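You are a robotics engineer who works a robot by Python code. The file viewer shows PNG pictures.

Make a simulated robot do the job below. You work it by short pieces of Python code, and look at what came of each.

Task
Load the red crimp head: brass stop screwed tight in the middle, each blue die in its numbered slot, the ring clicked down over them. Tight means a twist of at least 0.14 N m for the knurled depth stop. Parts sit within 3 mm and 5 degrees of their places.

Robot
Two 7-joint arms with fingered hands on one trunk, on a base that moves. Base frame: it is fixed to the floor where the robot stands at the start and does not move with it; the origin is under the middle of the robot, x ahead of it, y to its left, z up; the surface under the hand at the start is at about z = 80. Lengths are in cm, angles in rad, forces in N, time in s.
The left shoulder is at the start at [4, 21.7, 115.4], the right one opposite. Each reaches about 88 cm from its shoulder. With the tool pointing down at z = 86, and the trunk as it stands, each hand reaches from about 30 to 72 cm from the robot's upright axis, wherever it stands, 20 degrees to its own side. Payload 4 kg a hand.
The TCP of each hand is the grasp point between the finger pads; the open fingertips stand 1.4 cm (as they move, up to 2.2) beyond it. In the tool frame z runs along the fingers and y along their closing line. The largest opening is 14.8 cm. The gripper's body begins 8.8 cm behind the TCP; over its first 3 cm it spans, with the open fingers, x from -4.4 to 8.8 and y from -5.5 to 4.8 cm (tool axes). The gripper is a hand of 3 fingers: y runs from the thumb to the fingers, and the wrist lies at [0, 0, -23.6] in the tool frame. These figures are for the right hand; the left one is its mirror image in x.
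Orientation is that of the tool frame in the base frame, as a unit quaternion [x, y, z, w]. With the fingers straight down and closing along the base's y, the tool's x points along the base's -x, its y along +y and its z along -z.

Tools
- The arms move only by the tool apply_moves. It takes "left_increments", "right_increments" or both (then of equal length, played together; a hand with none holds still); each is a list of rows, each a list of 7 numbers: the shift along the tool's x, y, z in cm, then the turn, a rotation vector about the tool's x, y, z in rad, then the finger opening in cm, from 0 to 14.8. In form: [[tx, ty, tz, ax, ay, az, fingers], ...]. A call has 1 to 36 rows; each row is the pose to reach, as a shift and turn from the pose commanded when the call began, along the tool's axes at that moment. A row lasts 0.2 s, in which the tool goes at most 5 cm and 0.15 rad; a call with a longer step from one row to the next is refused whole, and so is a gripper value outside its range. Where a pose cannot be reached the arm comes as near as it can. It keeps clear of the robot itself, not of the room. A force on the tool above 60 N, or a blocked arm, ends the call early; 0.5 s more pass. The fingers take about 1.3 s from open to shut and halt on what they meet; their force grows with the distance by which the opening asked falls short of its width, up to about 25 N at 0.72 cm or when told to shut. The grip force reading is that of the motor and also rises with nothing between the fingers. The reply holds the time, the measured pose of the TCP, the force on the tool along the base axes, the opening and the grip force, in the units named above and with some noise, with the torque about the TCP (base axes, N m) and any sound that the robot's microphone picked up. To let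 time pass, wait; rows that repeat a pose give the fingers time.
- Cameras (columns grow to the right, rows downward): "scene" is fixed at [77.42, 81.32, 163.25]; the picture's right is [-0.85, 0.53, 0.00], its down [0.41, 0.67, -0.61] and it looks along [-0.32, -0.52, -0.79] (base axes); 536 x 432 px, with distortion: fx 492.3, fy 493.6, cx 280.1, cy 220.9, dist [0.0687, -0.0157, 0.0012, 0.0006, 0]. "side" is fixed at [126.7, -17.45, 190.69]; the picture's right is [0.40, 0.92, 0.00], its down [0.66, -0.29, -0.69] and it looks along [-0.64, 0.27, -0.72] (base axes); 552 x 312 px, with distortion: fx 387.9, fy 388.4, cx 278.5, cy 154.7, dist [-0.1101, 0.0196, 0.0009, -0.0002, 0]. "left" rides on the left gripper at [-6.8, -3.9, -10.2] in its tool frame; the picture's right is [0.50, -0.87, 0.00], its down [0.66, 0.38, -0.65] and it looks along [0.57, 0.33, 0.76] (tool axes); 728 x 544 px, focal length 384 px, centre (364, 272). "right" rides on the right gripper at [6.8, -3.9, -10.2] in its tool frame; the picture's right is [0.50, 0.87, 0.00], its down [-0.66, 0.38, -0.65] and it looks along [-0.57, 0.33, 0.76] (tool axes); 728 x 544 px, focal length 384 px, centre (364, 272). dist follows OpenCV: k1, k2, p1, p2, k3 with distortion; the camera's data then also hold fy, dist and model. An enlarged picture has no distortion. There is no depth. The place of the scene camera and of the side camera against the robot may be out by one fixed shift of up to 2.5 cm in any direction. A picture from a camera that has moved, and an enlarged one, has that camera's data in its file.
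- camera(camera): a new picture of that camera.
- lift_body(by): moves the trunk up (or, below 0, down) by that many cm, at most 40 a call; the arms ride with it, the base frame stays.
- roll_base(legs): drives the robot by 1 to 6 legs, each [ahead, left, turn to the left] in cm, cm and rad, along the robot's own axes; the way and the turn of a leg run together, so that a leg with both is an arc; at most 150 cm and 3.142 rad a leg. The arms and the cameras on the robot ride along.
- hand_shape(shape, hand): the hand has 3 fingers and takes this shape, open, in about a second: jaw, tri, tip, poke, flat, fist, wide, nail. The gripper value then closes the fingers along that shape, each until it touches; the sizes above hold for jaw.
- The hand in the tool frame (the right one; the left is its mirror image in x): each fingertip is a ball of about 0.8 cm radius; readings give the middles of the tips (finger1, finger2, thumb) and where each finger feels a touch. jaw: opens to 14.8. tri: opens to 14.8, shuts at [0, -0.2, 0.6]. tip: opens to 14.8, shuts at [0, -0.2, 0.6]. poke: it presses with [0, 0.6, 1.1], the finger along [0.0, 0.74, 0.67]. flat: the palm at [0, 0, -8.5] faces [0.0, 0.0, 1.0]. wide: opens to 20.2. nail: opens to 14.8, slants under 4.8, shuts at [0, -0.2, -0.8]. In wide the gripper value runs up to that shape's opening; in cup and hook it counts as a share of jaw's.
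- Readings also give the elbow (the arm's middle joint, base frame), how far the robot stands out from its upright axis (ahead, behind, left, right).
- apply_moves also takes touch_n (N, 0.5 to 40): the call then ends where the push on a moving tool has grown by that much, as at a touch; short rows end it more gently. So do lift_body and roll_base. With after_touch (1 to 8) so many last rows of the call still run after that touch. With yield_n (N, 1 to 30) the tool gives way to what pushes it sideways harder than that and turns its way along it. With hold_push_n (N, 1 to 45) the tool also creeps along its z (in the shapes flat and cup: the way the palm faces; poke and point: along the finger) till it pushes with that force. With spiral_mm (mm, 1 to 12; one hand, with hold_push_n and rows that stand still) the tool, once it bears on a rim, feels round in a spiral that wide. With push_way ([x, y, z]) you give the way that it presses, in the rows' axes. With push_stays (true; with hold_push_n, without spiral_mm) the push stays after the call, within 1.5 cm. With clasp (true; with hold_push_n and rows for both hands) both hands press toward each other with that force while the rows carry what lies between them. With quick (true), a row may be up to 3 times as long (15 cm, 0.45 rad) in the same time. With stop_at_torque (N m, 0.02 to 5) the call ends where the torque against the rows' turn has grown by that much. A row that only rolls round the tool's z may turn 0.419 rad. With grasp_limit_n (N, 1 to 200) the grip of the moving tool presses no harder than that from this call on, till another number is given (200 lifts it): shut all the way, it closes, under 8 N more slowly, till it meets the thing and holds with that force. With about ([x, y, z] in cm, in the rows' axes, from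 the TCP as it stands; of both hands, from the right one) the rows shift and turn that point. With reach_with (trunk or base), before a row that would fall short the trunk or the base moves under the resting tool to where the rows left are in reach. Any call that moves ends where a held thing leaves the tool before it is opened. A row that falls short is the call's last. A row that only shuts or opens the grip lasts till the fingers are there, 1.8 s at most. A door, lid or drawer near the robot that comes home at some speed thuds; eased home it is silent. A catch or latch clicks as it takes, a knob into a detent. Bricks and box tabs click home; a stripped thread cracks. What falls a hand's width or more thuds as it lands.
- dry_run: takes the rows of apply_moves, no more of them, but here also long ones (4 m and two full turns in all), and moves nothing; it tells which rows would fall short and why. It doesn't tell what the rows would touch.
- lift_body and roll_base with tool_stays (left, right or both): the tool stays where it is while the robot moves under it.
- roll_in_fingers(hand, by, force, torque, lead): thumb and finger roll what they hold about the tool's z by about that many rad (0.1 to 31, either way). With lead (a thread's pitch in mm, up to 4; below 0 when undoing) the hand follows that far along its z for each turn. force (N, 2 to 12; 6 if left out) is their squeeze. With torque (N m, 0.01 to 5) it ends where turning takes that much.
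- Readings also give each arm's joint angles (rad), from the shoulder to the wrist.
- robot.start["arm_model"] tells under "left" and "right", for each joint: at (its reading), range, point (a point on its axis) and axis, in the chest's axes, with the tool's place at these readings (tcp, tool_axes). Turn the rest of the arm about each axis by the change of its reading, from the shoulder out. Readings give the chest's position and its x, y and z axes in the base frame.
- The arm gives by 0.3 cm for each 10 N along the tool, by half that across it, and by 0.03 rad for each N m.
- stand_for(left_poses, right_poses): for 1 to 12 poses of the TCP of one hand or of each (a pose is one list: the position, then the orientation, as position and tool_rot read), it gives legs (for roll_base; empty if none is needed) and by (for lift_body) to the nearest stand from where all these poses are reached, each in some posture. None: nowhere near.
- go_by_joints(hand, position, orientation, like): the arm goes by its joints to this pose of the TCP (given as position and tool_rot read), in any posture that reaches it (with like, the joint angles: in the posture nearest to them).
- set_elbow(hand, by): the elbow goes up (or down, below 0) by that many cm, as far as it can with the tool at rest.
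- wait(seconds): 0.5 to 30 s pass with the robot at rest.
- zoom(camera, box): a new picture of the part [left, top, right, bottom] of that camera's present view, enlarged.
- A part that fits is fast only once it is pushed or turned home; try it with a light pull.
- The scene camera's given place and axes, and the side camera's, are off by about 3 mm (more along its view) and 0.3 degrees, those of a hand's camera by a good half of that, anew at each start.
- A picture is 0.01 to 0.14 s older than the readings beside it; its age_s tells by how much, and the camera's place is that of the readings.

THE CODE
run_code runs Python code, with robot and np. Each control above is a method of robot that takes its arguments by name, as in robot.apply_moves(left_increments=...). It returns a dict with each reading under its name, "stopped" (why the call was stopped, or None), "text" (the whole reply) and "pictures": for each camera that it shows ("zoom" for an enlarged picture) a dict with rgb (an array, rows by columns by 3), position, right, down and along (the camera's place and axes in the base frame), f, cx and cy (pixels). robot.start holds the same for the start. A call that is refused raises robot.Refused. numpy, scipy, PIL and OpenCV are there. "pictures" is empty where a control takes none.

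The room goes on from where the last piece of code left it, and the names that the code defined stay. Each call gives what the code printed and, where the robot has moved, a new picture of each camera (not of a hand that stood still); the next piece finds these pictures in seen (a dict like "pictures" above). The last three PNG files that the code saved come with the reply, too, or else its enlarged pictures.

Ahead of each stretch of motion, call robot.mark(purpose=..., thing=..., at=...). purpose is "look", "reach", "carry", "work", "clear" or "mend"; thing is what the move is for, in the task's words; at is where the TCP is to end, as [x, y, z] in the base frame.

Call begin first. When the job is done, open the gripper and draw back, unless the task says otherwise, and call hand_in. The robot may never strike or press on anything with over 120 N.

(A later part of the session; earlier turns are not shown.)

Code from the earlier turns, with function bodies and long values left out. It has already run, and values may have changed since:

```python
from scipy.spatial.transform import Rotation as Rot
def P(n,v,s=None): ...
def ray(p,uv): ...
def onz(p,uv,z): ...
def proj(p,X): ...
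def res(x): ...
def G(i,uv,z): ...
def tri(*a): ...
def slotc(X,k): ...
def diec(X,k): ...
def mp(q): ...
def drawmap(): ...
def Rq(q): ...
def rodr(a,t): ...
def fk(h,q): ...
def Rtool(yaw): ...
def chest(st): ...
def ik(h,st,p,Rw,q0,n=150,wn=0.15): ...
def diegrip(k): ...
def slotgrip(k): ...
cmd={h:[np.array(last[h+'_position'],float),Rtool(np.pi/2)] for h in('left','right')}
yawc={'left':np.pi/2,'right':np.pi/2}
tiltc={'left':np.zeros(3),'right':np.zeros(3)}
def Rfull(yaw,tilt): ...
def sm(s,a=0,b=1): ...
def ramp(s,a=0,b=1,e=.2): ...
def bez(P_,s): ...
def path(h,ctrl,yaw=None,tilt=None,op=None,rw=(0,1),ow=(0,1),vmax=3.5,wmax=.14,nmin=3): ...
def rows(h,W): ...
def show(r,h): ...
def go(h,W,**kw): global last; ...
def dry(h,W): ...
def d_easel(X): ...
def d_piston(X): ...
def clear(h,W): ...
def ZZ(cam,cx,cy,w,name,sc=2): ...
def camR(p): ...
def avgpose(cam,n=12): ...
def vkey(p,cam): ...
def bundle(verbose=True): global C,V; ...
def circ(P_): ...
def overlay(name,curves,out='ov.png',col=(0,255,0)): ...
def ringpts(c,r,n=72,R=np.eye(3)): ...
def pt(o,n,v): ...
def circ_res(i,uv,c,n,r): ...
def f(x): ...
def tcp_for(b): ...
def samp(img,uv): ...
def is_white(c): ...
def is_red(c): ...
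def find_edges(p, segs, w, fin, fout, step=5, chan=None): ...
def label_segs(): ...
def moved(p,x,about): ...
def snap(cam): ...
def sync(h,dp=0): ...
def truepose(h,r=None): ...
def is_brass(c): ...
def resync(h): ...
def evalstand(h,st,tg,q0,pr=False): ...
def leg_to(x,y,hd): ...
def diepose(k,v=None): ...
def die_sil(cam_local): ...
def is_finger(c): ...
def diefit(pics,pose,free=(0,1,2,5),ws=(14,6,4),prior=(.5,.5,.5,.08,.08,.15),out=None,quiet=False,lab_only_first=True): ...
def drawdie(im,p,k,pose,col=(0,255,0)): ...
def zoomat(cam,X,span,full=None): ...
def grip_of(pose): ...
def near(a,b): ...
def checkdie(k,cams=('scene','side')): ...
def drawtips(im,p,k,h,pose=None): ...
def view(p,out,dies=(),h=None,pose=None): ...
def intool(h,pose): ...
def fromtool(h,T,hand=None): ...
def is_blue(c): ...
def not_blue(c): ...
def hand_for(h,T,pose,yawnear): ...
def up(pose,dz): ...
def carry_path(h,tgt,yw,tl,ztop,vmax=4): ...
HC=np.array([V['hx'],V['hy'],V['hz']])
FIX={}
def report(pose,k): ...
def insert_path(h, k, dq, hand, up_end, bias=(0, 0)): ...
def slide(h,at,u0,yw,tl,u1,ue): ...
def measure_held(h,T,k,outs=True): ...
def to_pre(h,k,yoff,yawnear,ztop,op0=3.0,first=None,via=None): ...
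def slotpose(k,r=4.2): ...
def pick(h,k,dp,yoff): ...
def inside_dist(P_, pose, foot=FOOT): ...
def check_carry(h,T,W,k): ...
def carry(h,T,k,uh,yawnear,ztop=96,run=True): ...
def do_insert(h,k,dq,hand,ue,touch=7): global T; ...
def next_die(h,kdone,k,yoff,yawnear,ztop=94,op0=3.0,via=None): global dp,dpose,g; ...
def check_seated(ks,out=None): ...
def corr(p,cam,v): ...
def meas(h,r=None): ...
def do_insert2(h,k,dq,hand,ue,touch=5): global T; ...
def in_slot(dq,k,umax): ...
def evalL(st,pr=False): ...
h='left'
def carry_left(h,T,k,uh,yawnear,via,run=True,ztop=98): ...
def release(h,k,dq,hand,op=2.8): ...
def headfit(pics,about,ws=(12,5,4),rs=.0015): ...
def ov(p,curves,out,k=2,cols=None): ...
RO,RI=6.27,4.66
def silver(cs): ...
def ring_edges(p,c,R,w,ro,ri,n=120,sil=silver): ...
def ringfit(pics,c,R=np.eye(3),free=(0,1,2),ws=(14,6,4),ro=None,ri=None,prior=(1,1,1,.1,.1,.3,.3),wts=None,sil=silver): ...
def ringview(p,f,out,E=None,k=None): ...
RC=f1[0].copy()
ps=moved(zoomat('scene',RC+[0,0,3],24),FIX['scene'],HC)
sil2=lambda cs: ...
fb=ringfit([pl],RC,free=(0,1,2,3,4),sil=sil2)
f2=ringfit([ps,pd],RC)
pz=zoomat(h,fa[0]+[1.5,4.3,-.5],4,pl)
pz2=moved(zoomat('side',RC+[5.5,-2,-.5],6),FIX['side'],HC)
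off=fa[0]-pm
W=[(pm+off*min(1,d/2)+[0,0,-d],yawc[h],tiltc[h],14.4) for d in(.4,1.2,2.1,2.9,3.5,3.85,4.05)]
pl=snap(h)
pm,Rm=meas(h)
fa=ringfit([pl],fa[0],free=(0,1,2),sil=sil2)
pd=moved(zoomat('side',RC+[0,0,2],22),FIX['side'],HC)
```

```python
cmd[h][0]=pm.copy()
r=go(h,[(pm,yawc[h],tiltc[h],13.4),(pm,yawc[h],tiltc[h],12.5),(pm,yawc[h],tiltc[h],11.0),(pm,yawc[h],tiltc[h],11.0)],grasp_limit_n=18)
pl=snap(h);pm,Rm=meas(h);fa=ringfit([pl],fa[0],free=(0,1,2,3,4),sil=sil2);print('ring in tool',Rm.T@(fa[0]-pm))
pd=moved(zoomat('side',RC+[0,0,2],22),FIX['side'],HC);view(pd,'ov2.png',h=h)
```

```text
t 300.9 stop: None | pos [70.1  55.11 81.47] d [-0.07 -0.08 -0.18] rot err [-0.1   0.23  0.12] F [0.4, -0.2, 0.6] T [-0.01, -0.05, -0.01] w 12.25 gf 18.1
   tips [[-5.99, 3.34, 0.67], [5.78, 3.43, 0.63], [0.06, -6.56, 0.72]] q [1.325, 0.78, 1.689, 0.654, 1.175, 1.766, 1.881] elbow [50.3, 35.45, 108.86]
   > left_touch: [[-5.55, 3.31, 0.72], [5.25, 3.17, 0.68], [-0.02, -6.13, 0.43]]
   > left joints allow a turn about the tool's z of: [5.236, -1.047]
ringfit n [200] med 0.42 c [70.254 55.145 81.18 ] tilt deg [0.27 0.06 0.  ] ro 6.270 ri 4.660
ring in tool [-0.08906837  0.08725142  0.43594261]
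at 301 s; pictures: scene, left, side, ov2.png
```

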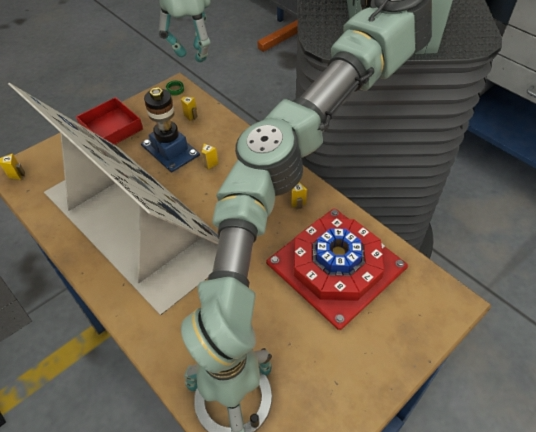

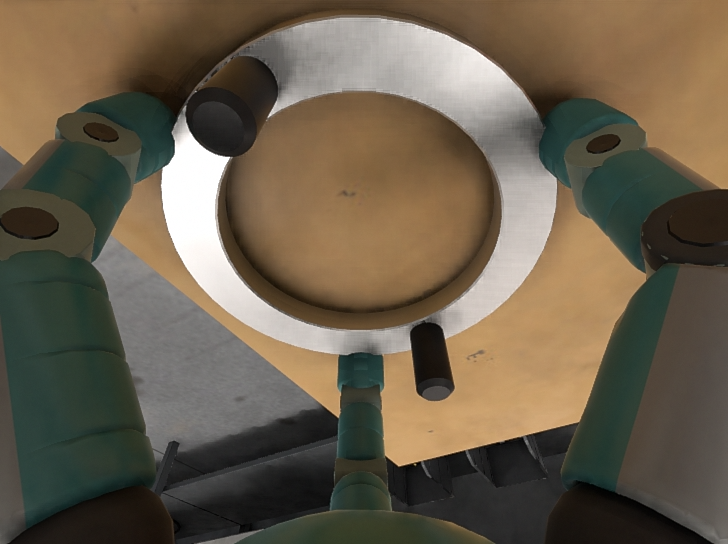

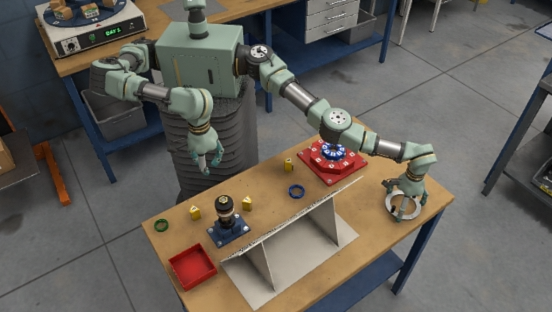

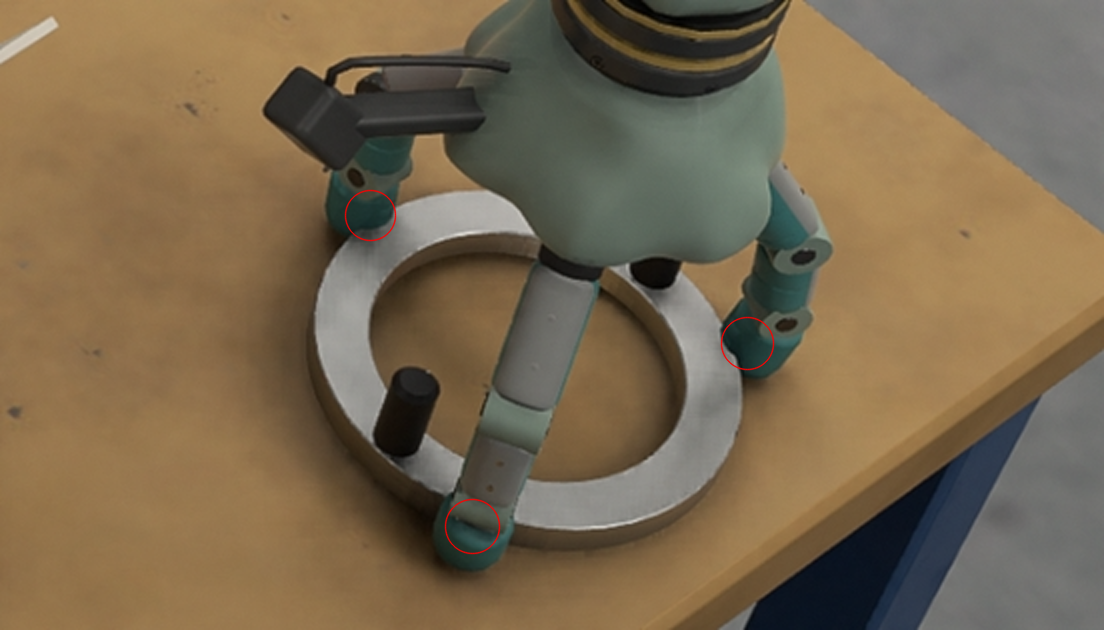

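```python
robot.mark(purpose='carry',thing='the ring',at=[float(HC[0]),float(HC[1]),86.0])
cmd[h][0]=pm.copy()
r=go(h,[(pm+[0,0,d],yawc[h],tiltc[h],11.0) for d in(.2,.6,1.2,1.8,2.2)])
pl=snap(h);pm,Rm=meas(h);fa=ringfit([pl],pm+Rm@[-.09,.09,.44],free=(0,1,2,3,4),sil=sil2);print('ring in tool',Rm.T@(fa[0]-pm))
pd=moved(zoomat('side',RC+[0,0,3],22),FIX['side'],HC);view(pd,'ov2.png')
```

```text
t 302.4 stop: None | pos [70.11 54.88 83.81] d [-0.04 -0.34 -0.01] rot err [-0.03  0.32  0.12] F [0.3, -0.8, -2.4] T [0.02, 0.01, 0.03] w 12.23 gf 18.1
   tips [[-5.93, 3.48, 0.66], [5.78, 3.43, 0.63], [-0.01, -6.64, 0.65]] q [1.381, 0.766, 1.653, 0.703, 1.129, 1.812, 1.836] elbow [50.53, 34.38, 110.49]
   > left_touch: [[-5.36, 3.28, 0.71], [5.35, 3.18, 0.75], [-0.01, -6.1, 0.46]]
   > left joints allow a turn about the tool's z of: [5.236, -1.222]
ringfit n [178] med 0.41 c [70.144 55.063 83.478] tilt deg [0.36 0.2  0.  ] ro 6.270 ri 4.660
ring in tool [-0.06993411  0.06666188  0.45317878]
at 302 s; pictures: scene, left, side, ov2.png
```

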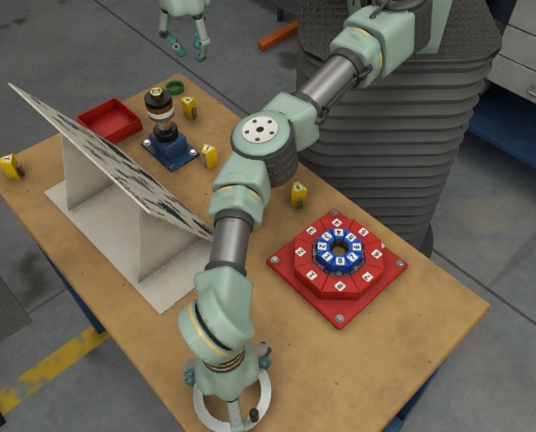

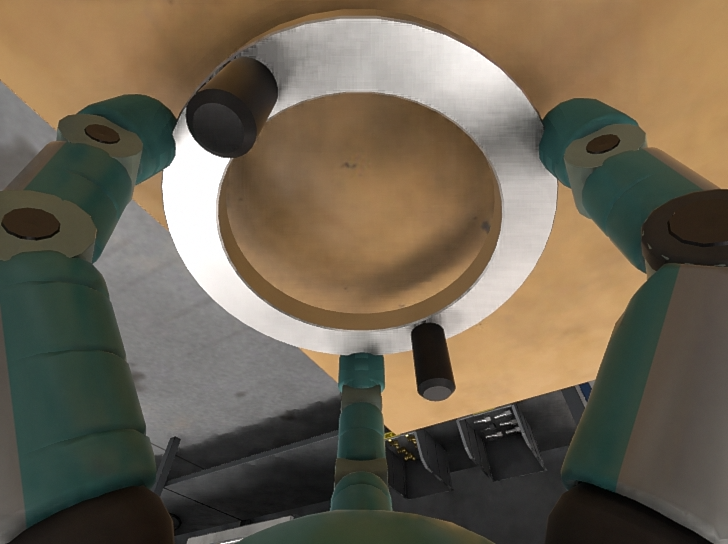

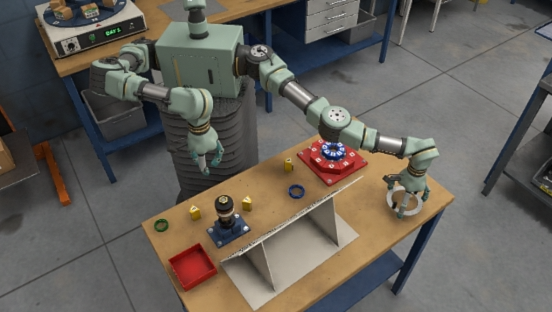

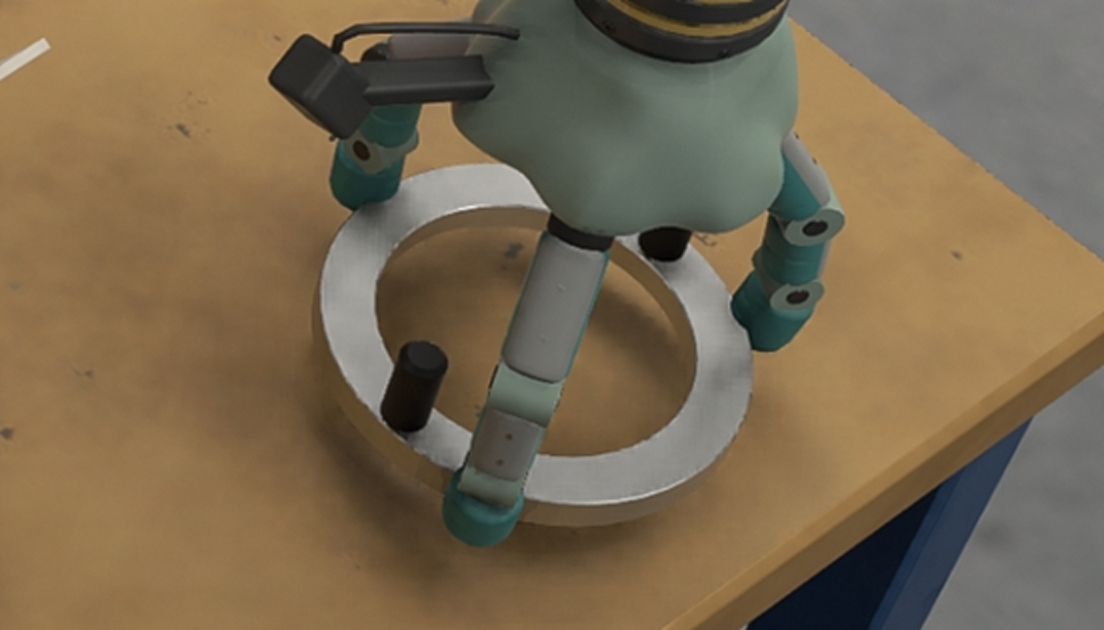

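```python
s7=slotpose(7);a7=np.degrees(np.arctan2(*(s7[1]-HC)[1::-1]));print('slot 7 direction',a7,HC)
Tr=(Rm.T@fa[1],Rm.T@(fa[0]-pm))
cmd[h][0]=pm.copy();p0=pm.copy()
yw=np.radians(11+np.clip(a7-100.57,-4,4))
tgt=np.array([HC[0],HC[1],88.8])-Rtool(yw)@Tr[1]
W=path(h,[p0+[0,0,7],[55,49,94.5],tgt+[.5,.2,5.5],tgt],yaw=yw,op=11.0,vmax=2.6)
for w in W:print(np.round(w[0],1),round(np.linalg.norm((w[0]-HC)[:2]),1))
clear(h,W)
r=go(h,W)
def measure_ring(guess=None,outs=True):
    pm,Rm=meas(h);full=snap(h)
    try:x=headfit([full],pm)
    except Exception as e:print('headfit failed',e);x=np.zeros(6)
    hand=(pm+x[:3],Rot.from_rotvec(x[3:]).as_matrix()@Rm);pl=moved(full,x,pm)
    c0=hand[0]+hand[1]@Tr[1] if guess is None else guess
    fa=ringfit([pl],c0,free=(0,1,2,3,4),sil=sil2)
    ps=moved(zoomat('scene',HC+[0,0,2],19),FIX['scene'],HC);pd=moved(zoomat('side',HC+[0,0,2],24),FIX['side'],HC)
    fb=ringfit([ps,pd],fa[0],free=(0,1,2,3,4),ws=(8,5,4))
    print('hand cam: ring-HC',(fa[0]-HC).round(3),' fixed: ',(fb[0]-HC).round(3),' in tool',(hand[1].T@(fa[0]-hand[0])).round(3))
    if outs:ringview(pl,fa,'r1.png',fa[4][0]);ringview(ps,fb,'r2.png',fb[4][0]);ringview(pd,fb,'r3.png',fb[4][1])
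    return fa,fb,hand,(pl,ps,pd)
fa,fb,hand,pp=measure_ring()
```

```text
slot 7 direction 101.58203689911217 [40.57421778 42.80734728 84.55213437]
[70.1 55.1 84. ] 32.0
[70.1 55.1 84.3] 31.9
[70.  55.1 84.7] 31.9
[69.8 55.  85.3] 31.7
[69.5 54.9 86.1] 31.3
[68.9 54.7 86.9] 30.7
[68.  54.3 87.9] 29.7
[66.7 53.7 88.9] 28.3
[65.  53.  89.8] 26.5
[63.1 52.3 90.7] 24.4
[61.  51.4 91.4] 22.1
[58.8 50.5 92. ] 19.7
[56.5 49.5 92.5] 17.2
[54.1 48.6 92.8] 14.7
[51.9 47.6 93. ] 12.3
[49.6 46.7 93.1] 9.9
[47.6 45.8 93. ] 7.6
[45.7 45.  92.8] 5.6
[44.  44.3 92.4] 3.7
[42.7 43.8 91.9] 2.3
[41.8 43.4 91.4] 1.3
[41.2 43.1 90.8] 0.7
[40.8 43.  90.3] 0.3
[40.6 42.9 89.9] 0.1
[40.5 42.9 89.5] 0.1
[40.5 42.9 89.3] 0.1
[40.5 42.9 89.3] 0.1
27 rows; clearances {}
t 308.8 stop: None | pos [40.52 42.78 89.17] d [ 0.03 -0.08 -0.08] rot err [0.07 0.09 0.01] F [0.5, 0.0, -1.9] T [0.0, 0.0, -0.02] w 12.25 gf 18.1
   tips [[-5.9, 3.59, 0.69], [5.74, 3.51, 0.71], [0.0, -6.52, 0.52]] q [1.703, 0.323, 1.7, 2.368, 1.121, 1.628, 0.723] elbow [52.3, 18.47, 118.84]
   > left_touch: [[-5.4, 3.42, 0.73], [5.22, 3.37, 0.67], [-0.04, -5.98, 0.51]]
   > left joints allow a turn about the tool's z of: [4.014, -2.967]
headfit labels [1, 2, 3, 4, 5, 7, 8] n 78 med 0.38 dp [ 0.021 -0.036 -0.156] dr deg [ 0.08 -0.02 -0.02]
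ringfit n [190] med 0.28 c [40.658 42.828 88.919] tilt deg [0.22 0.02 0.  ] ro 6.270 ri 4.660
ringfit n [67, 90] med 0.25 c [40.657 42.857 88.878] tilt deg [0.2  0.39 0.  ] ro 6.270 ri 4.660
hand cam: ring-HC [0.083 0.021 4.367]  fixed:  [0.083 0.05  4.326]  in tool [-0.063  0.185  0.44 ]
at 309 s; pictures: scene, left, side, r1.png, r2.png, r3.png
```

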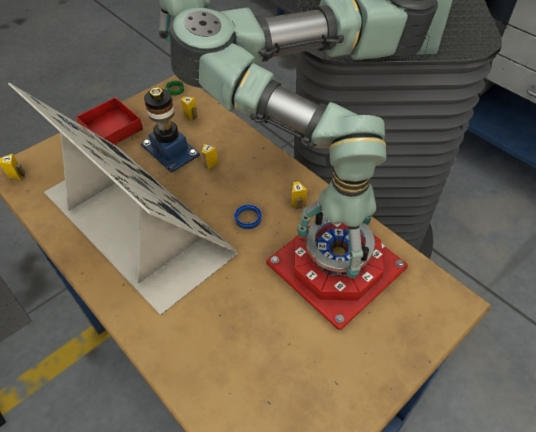

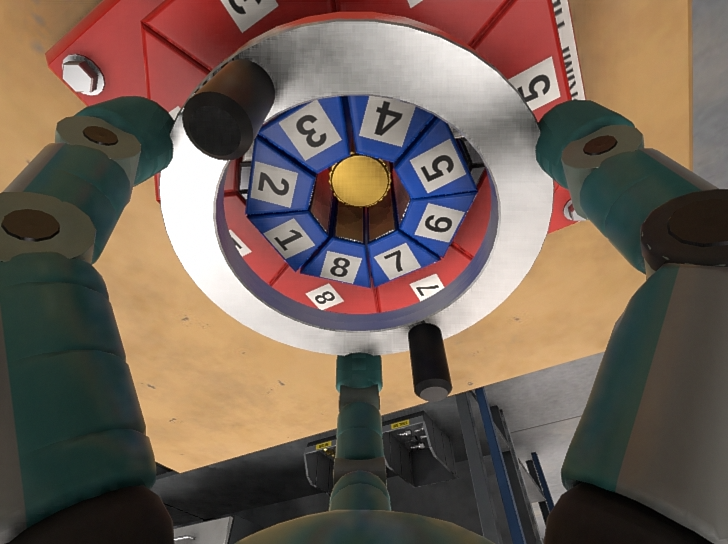

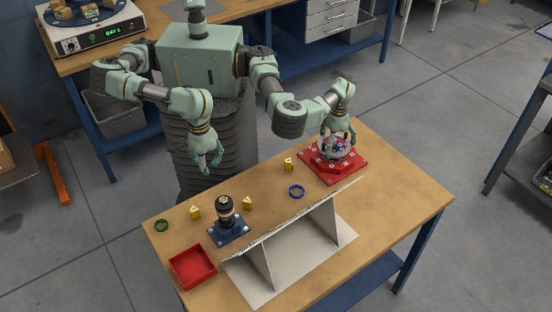

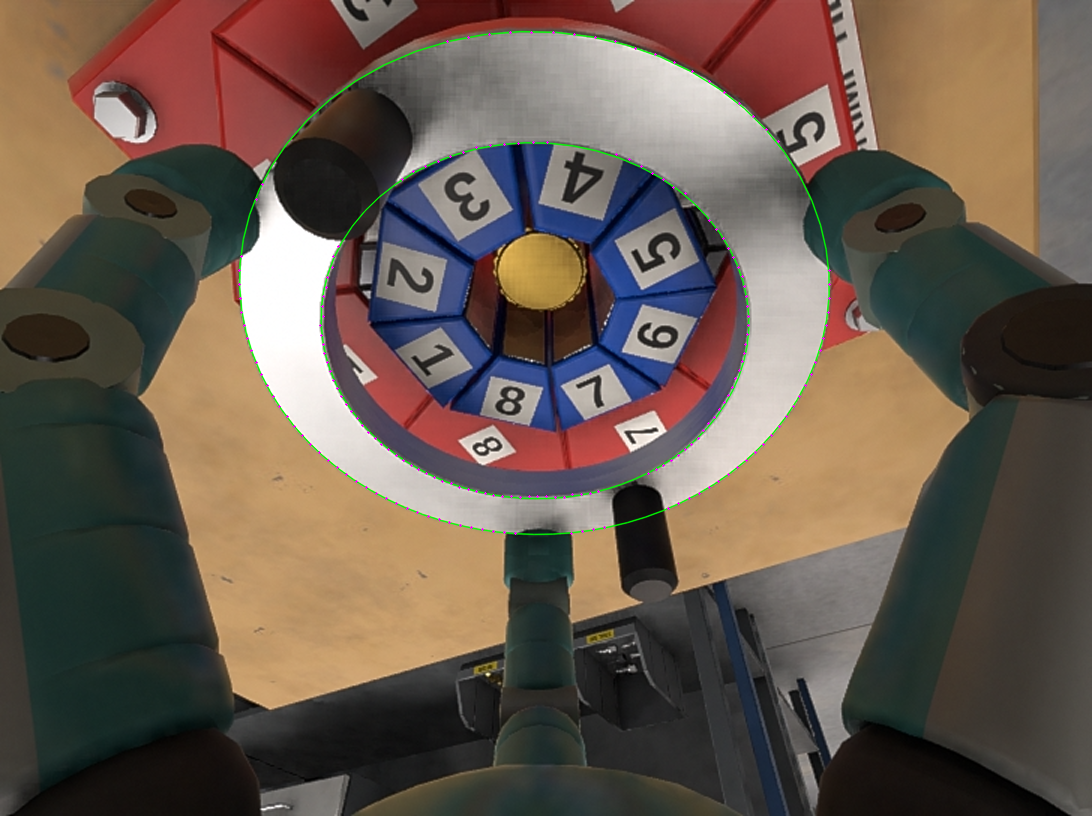

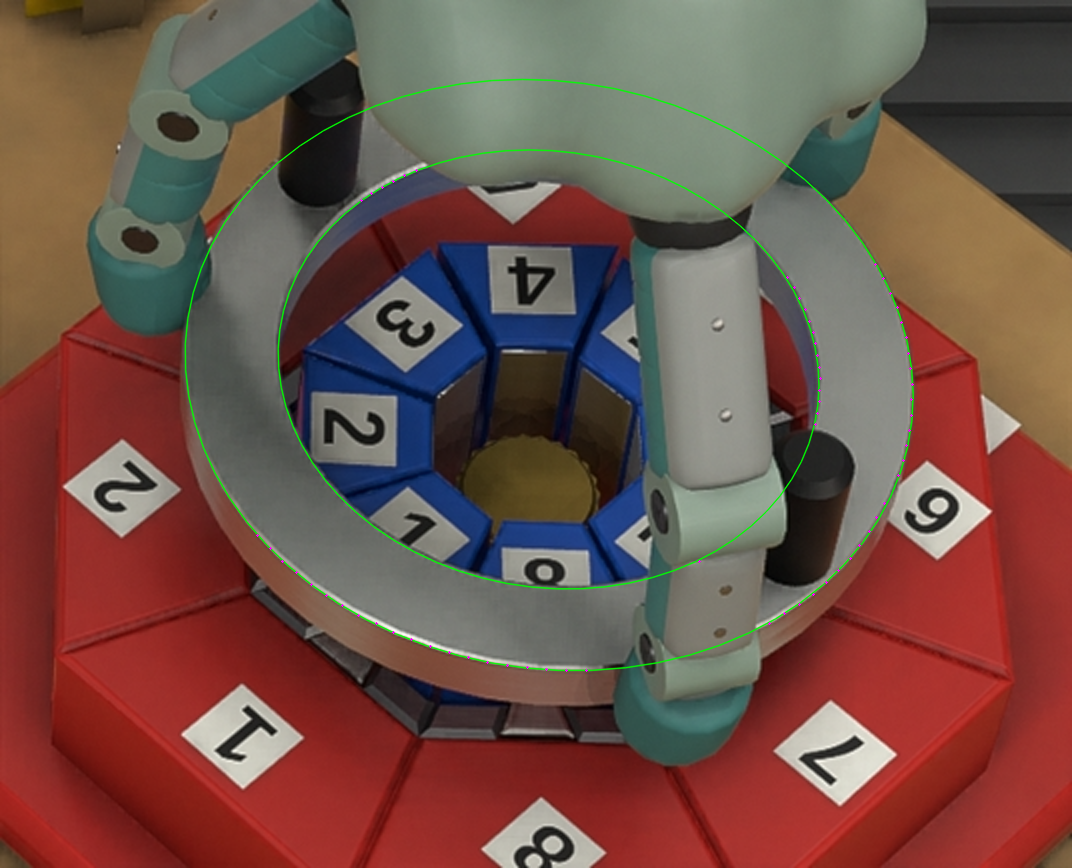

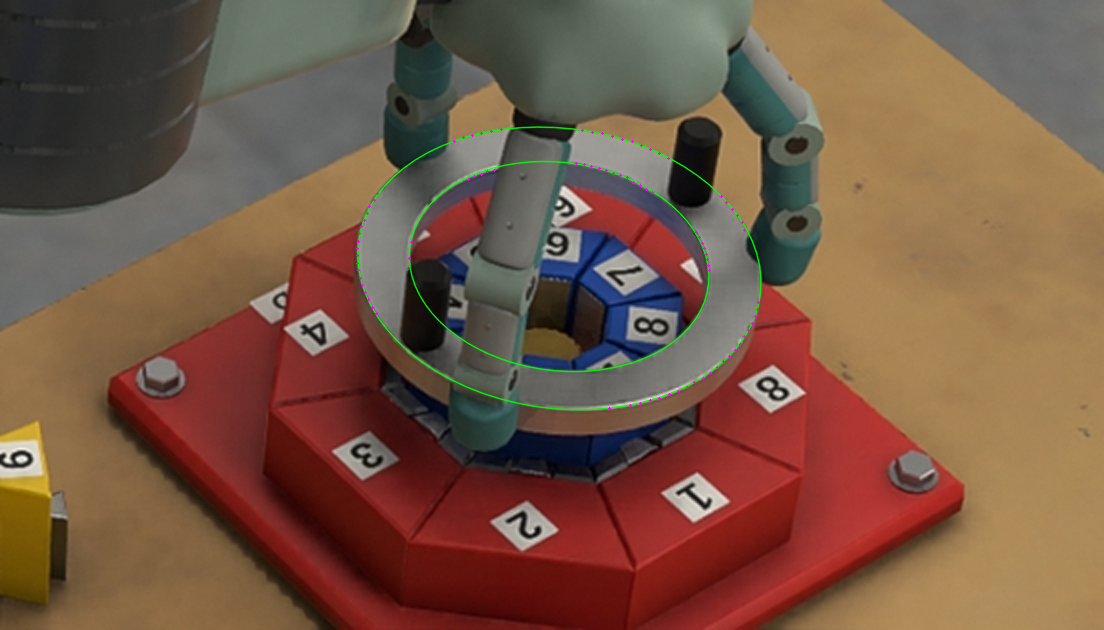

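```python
c=.6*fa[0]+.4*fb[0];Tr=(hand[1].T@fa[1],hand[1].T@(c-hand[0]))
cmd[h][0]=hand[0].copy();base_=hand[0]+(HC+[0,0,1.0]-c)
tl=tiltc[h]-np.radians([.2,.1,0])
W=[(base_+[0,0,u],yawc[h],tl,11.0) for u in(3.15,2.85,2.55,2.35,2.2,2.05,1.9,1.7,1.4,1.1,.8,.55,.35,.2,.08,-.03)]
r=go(h,W,touch_n=5)
fa,fb,hand,pp=measure_ring()
```

```text
t 312.5 stop: stopped in row 16 (left hand): the force on the tool changed by as much as was asked; the commanded pose now lies on the row's line, as far along as the tool got | pos [40.51 42.75 86.16] d [ 0.13 -0.07  0.18] rot err [0.13 0.01 0.01] F [-0.9, 1.2, 0.1] T [0.04, 0.09, 0.04] w 12.24 gf 18.3
   tips [[-5.81, 3.56, 0.67], [5.74, 3.51, 0.71], [0.0, -6.52, 0.52]] q [1.623, 0.332, 1.792, 2.361, 1.218, 1.642, 0.703] elbow [52.53, 18.41, 115.81]
   > left_touch: [[-5.46, 3.38, 0.65], [5.45, 3.44, 0.77], [-0.02, -6.07, 0.66]]
   > left joints allow a turn about the tool's z of: [3.84, -2.793]
   > stopped in row 16 (left hand): the force on the tool changed by as much as was asked; the commanded pose now lies on the row's line, as far along as the tool got
headfit labels [1, 2, 3, 4, 5, 6, 7, 8] n 81 med 0.23 dp [-0.034 -0.062 -0.08 ] dr deg [ 0.01  0.02 -0.08]
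ringfit n [141] med 0.38 c [40.637 42.731 85.832] tilt deg [ 0.07 -0.03  0.  ] ro 6.270 ri 4.660
ringfit n [63, 70] med 0.29 c [40.639 42.788 85.779] tilt deg [0.28 0.35 0.  ] ro 6.270 ri 4.660
hand cam: ring-HC [ 0.063 -0.077  1.28 ]  fixed:  [ 0.065 -0.02   1.227]  in tool [-0.055  0.178  0.422]
at 312 s; pictures: scene, left, side, r1.png, r2.png, r3.png
```

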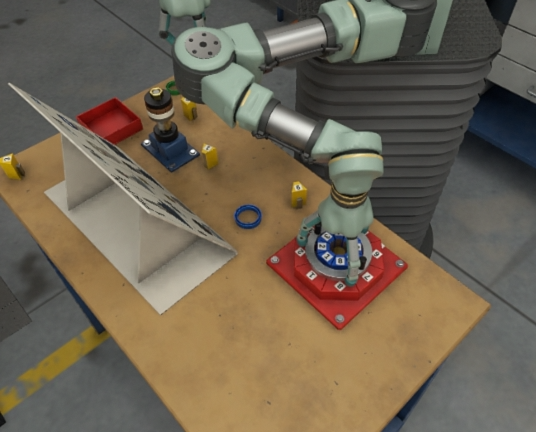

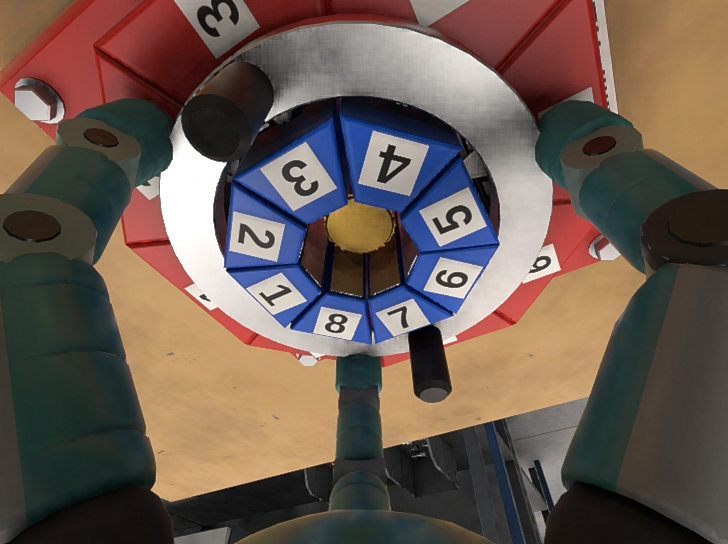

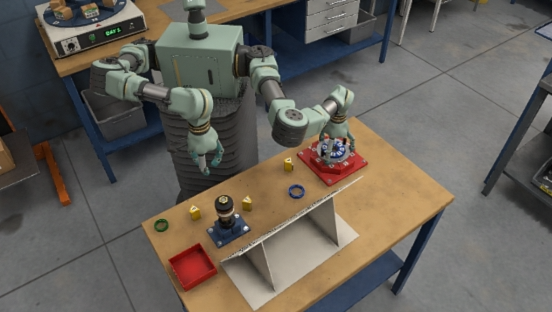

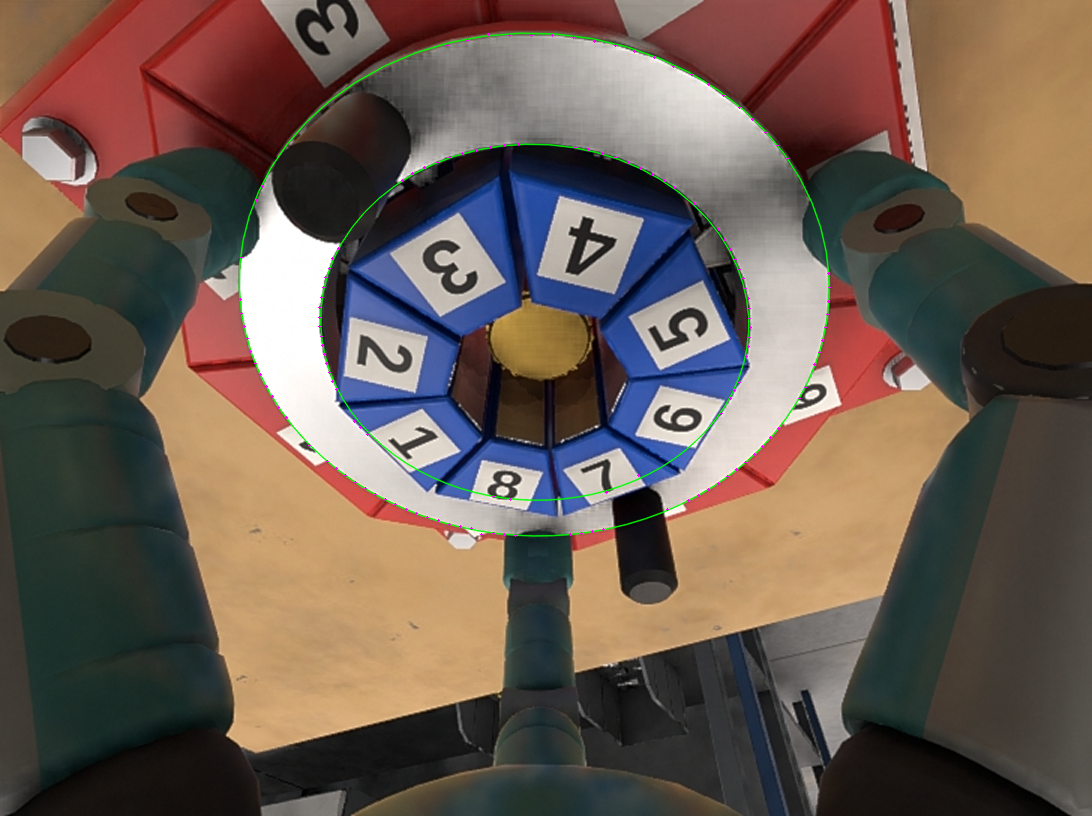

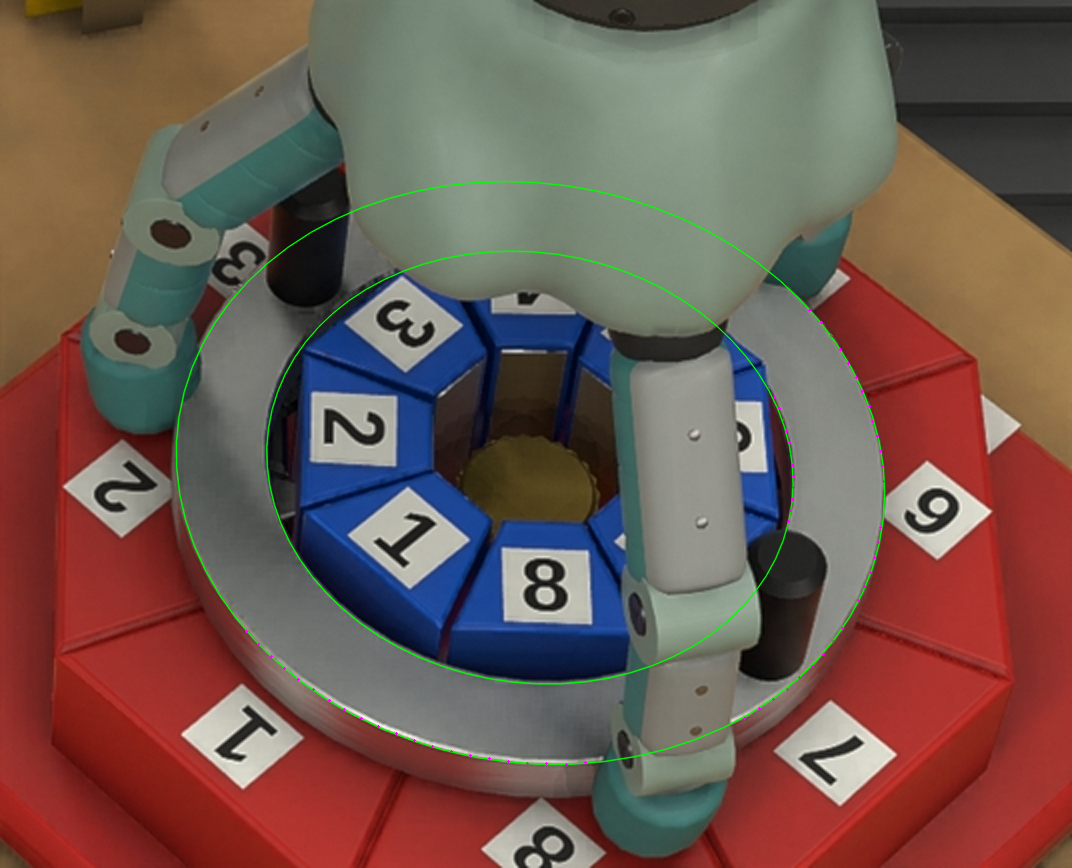

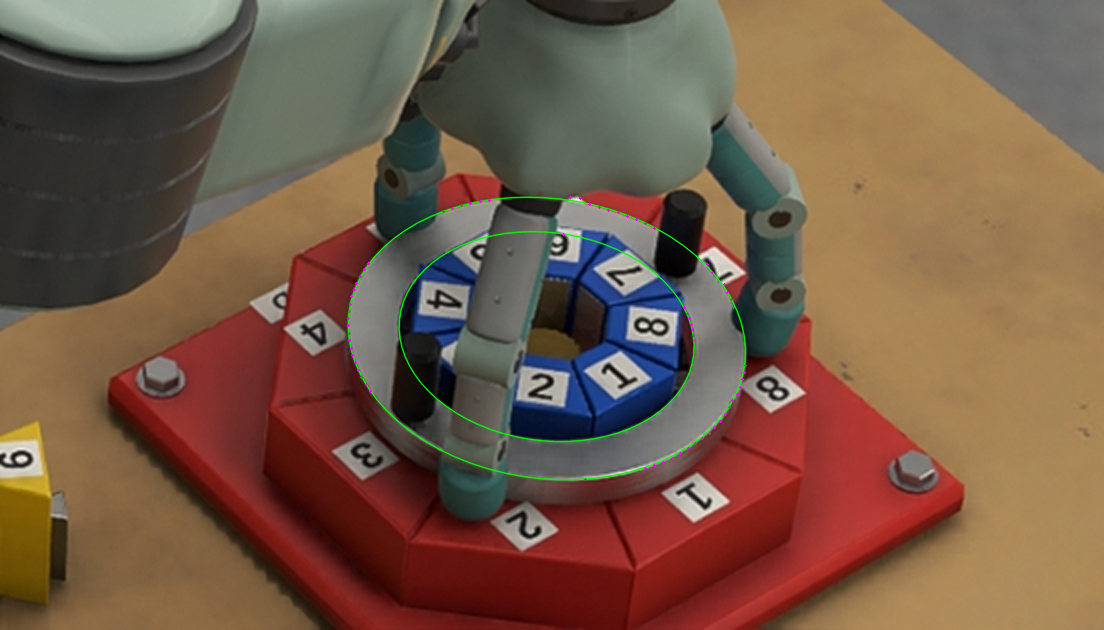

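```python
robot.mark(purpose='work',thing='the ring',at=[float(HC[0]),float(HC[1]),85.9])
cmd[h][0]=meas(h)[0];pm=cmd[h][0].copy()
r=go(h,[(pm,yawc[h],tiltc[h],11.0)]*7,hold_push_n=16)
print(r['text'][:1200])
fa,fb,hand,pp=measure_ring(guess=fa[0]-[0,0,.15])
```

```text
t 314.1 stop: None | pos [40.4  42.75 85.91] d [-0.08 -0.06 -0.42] rot err [ 0.23 -0.22 -0.08] F [-4.7, 4.0, 12.9] T [0.04, -0.02, 0.01] w 12.24 gf 18.1
   tips [[-5.81, 3.56, 0.67], [5.83, 3.63, 0.68], [0.0, -6.52, 0.52]] q [1.616, 0.333, 1.799, 2.358, 1.227, 1.646, 0.703] elbow [52.36, 18.46, 115.83]
   > left_touch: [[-5.46, 3.42, 0.92], [5.58, 3.41, 0.79], [0.0, -6.02, 0.61]]
   > left joints allow a turn about the tool's z of: [3.84, -2.793]
   > heard: snap
clock: 314.1
left_position: [40.4, 42.75, 85.91]
left_tool_rot: [0.63, 0.777, 0.002, 0.002]
left_contact_force: [-4.7, 4.0, 12.9]
left_mean force: [-3.33, 2.96, 10.49]
left_torque: [0.04, -0.02, 0.01]
left_width: 12.24
left_gripper_force: 18.1
left_shape: tip
left_fingertips: [[-5.81, 3.56, 0.67], [5.83, 3.63, 0.68], [0.0, -6.52, 0.52]]
left_touch: [[-5.46, 3.42, 0.92], [5.58, 3.41, 0.79], [0.0, -6.02, 0.61]]
left_joint angles: [1.616, 0.333, 1.799, 2.358, 1.227, 1.646, 0.703]
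left_elbow: [52.36, 18.46, 115.83]
right_position: [45.19, -5.6, 102.79]
right_tool_rot: [-0.556, 0.831, -0.001, 0.0]
right_contact_force: [0.4, 0.5, 0.7]
right_mean force: [0.2, -0.05, -0.14]
right_torque: [-0.01, 0.04, -0.01]
right_width: 2.6
right_gripper_force: 0.1
right_shape: jaw
right_fingertips: [[1.88, 1.13, 0.52], [-1.98, 1.14, 0.6], [0.01, -2.22, 0.61]]
right_joint angles: [1.967, -0.094, -1.721, 1.407, -1.698, 1.761, 0.745]
right_elbow: [25.23, -25.37, 128.39]
left joints allow a turn about the tool's z of: [3.84, -2.793]
trunk travel left (down, up): [-32.0, 18.6]
robot x, y, heading: [1.26, 7.05, -0.547]
stands out: [51.1, 27.6, 59.1, 27.6]
chest position: [1.74, 7.03, 114.84]
chest axes: [[0.85
headfit labels [1, 2, 3, 4, 5, 6, 7, 8] n 87 med 0.21 dp [-0.093  0.029 -0.085] dr deg [-0.04 -0.   -0.  ]
ringfit n [141] med 0.43 c [40.579 42.789 85.724] tilt deg [0.11 0.05 0.  ] ro 6.270 ri 4.660
ringfit n [60, 72] med 0.32 c [40.586 42.846 85.676] tilt deg [0.35 0.49 0.  ] ro 6.270 ri 4.660
hand cam: ring-HC [ 0.004 -0.018  1.172]  fixed:  [0.011 0.038 1.123]  in tool [-0.013  0.183  0.36 ]
at 314 s; pictures: scene, side, r1.png, r2.png, r3.png
```

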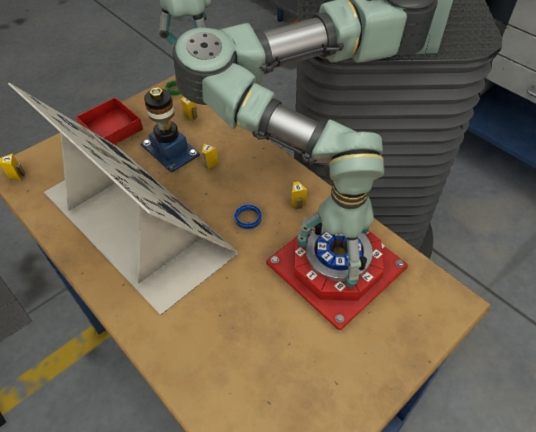

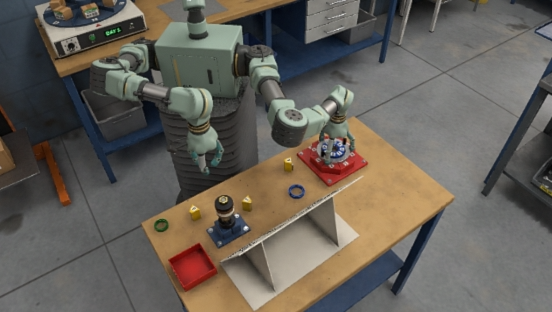

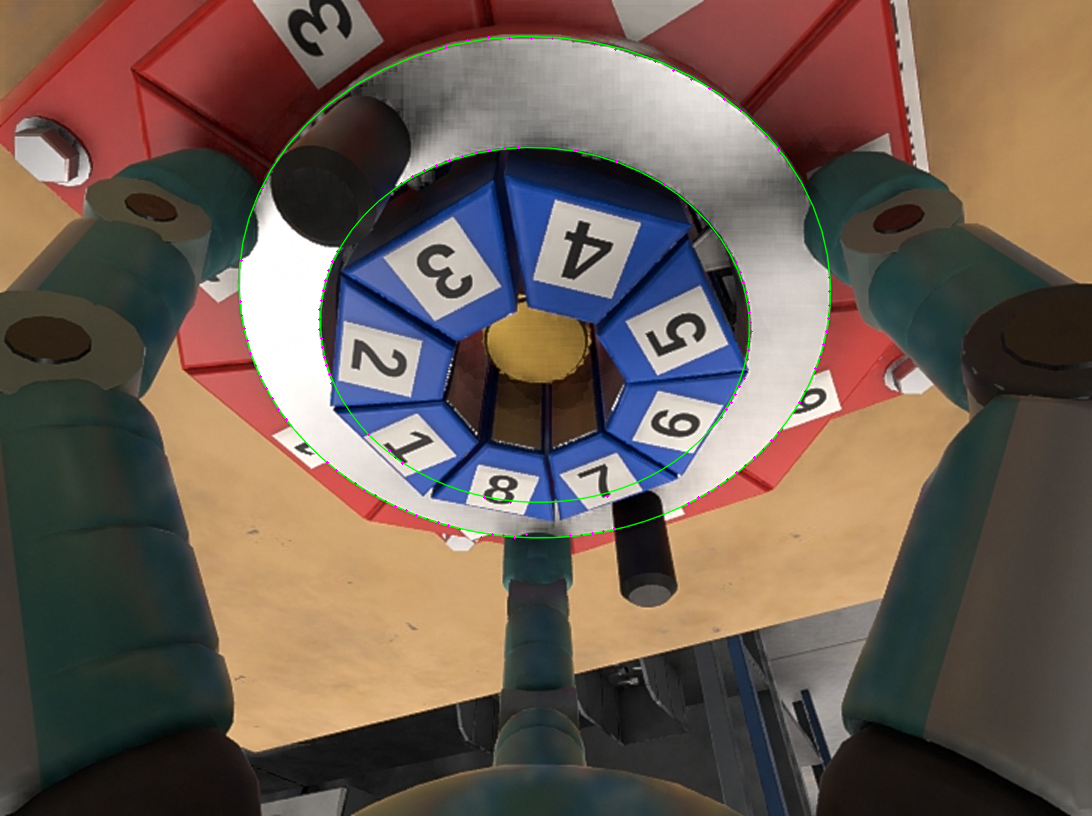

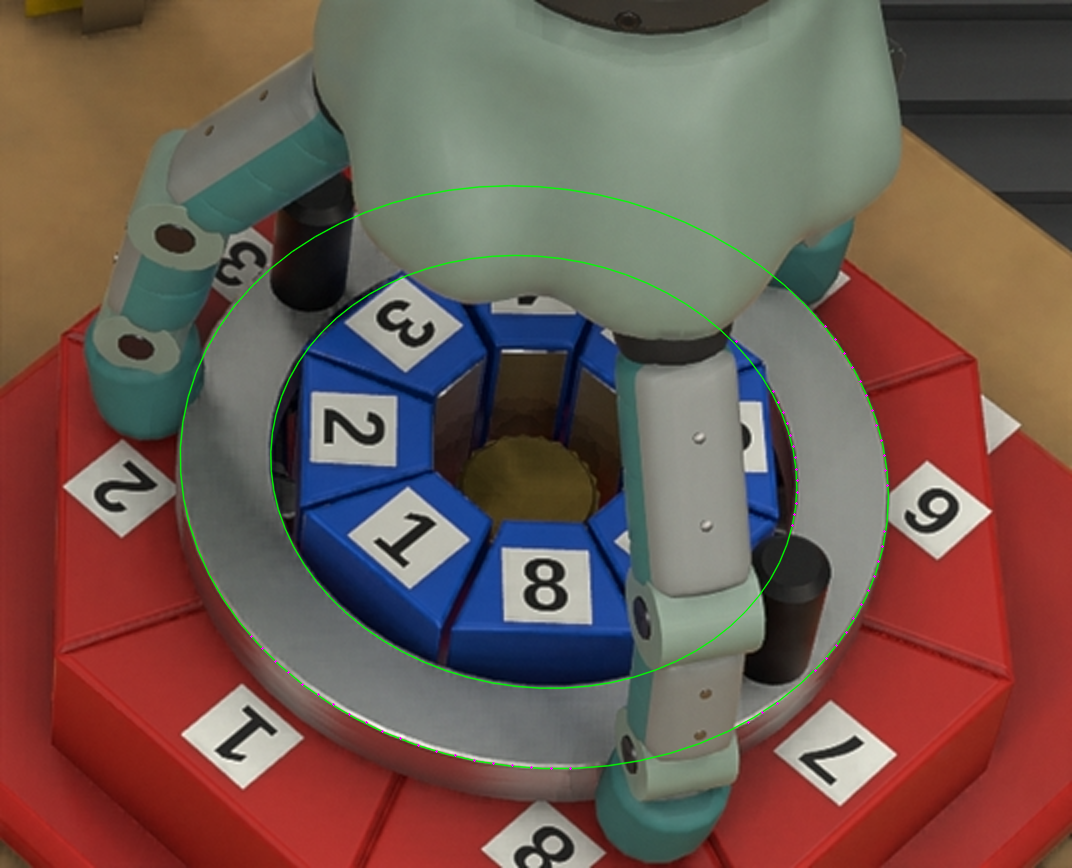

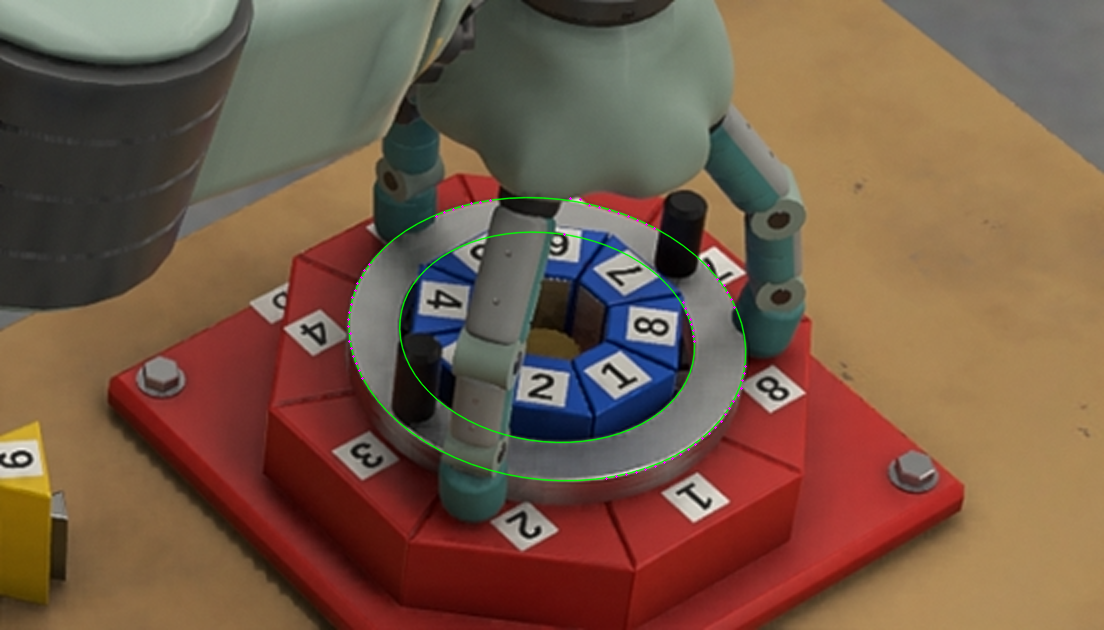

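```python
z_before=(fa[0][2],fb[0][2])
cmd[h][0]=meas(h)[0];pm=cmd[h][0].copy()
W=[(pm+[-.07*min(1,d/.3),.06*min(1,d/.3),d],yawc[h],tiltc[h],11.0) for d in(.2,.4,.55,.66,.66,.66)]
r=go(h,W)
print({k:r[k] for k in r if 'left' in k and 'force' in k})
fa,fb,hand,pp=measure_ring(guess=fa[0],outs=False);print(z_before)
```

```text
t 315.4 stop: None | pos [40.45 42.7  86.03] d [ 0.03 -0.1  -0.8 ] rot err [-0.05  0.15 -0.08] F [-1.5, 4.0, -4.3] T [0.04, 0.09, 0.0] w 12.26 gf 18.4
   tips [[-5.81, 3.56, 0.67], [5.83, 3.63, 0.68], [0.0, -6.54, 0.72]] q [1.62, 0.332, 1.794, 2.363, 1.218, 1.644, 0.702] elbow [52.09, 18.58, 115.84]
   > left_touch: [[-5.31, 3.52, 0.7], [5.43, 3.43, 0.69], [0.02, -6.04, 0.7]]
   > left joints allow a turn about the tool's z of: [3.84, -2.967]
{'left_contact_force': [-1.5, 4.0, -4.3], 'left_mean force': [-1.96, 4.31, -2.94], 'left_gripper_force': 18.4}
headfit labels [1, 2, 3, 4, 5, 6, 7, 8] n 86 med 0.21 dp [-0.089 -0.045 -0.156] dr deg [-0.02  0.04  0.01]
ringfit n [143] med 0.44 c [40.574 42.792 85.722] tilt deg [ 0.14 -0.01  0.  ] ro 6.270 ri 4.660
ringfit n [59, 71] med 0.31 c [40.584 42.845 85.674] tilt deg [0.33 0.49 0.  ] ro 6.270 ri 4.660
hand cam: ring-HC [-0.    -0.016  1.17 ]  fixed:  [0.01  0.038 1.121]  in tool [0.018 0.222 0.417]
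(np.float64(85.7241638012431), np.float64(85.67561765822823))
at 315 s; pictures: scene, side, 665_zoom.png, 667_zoom.png
```

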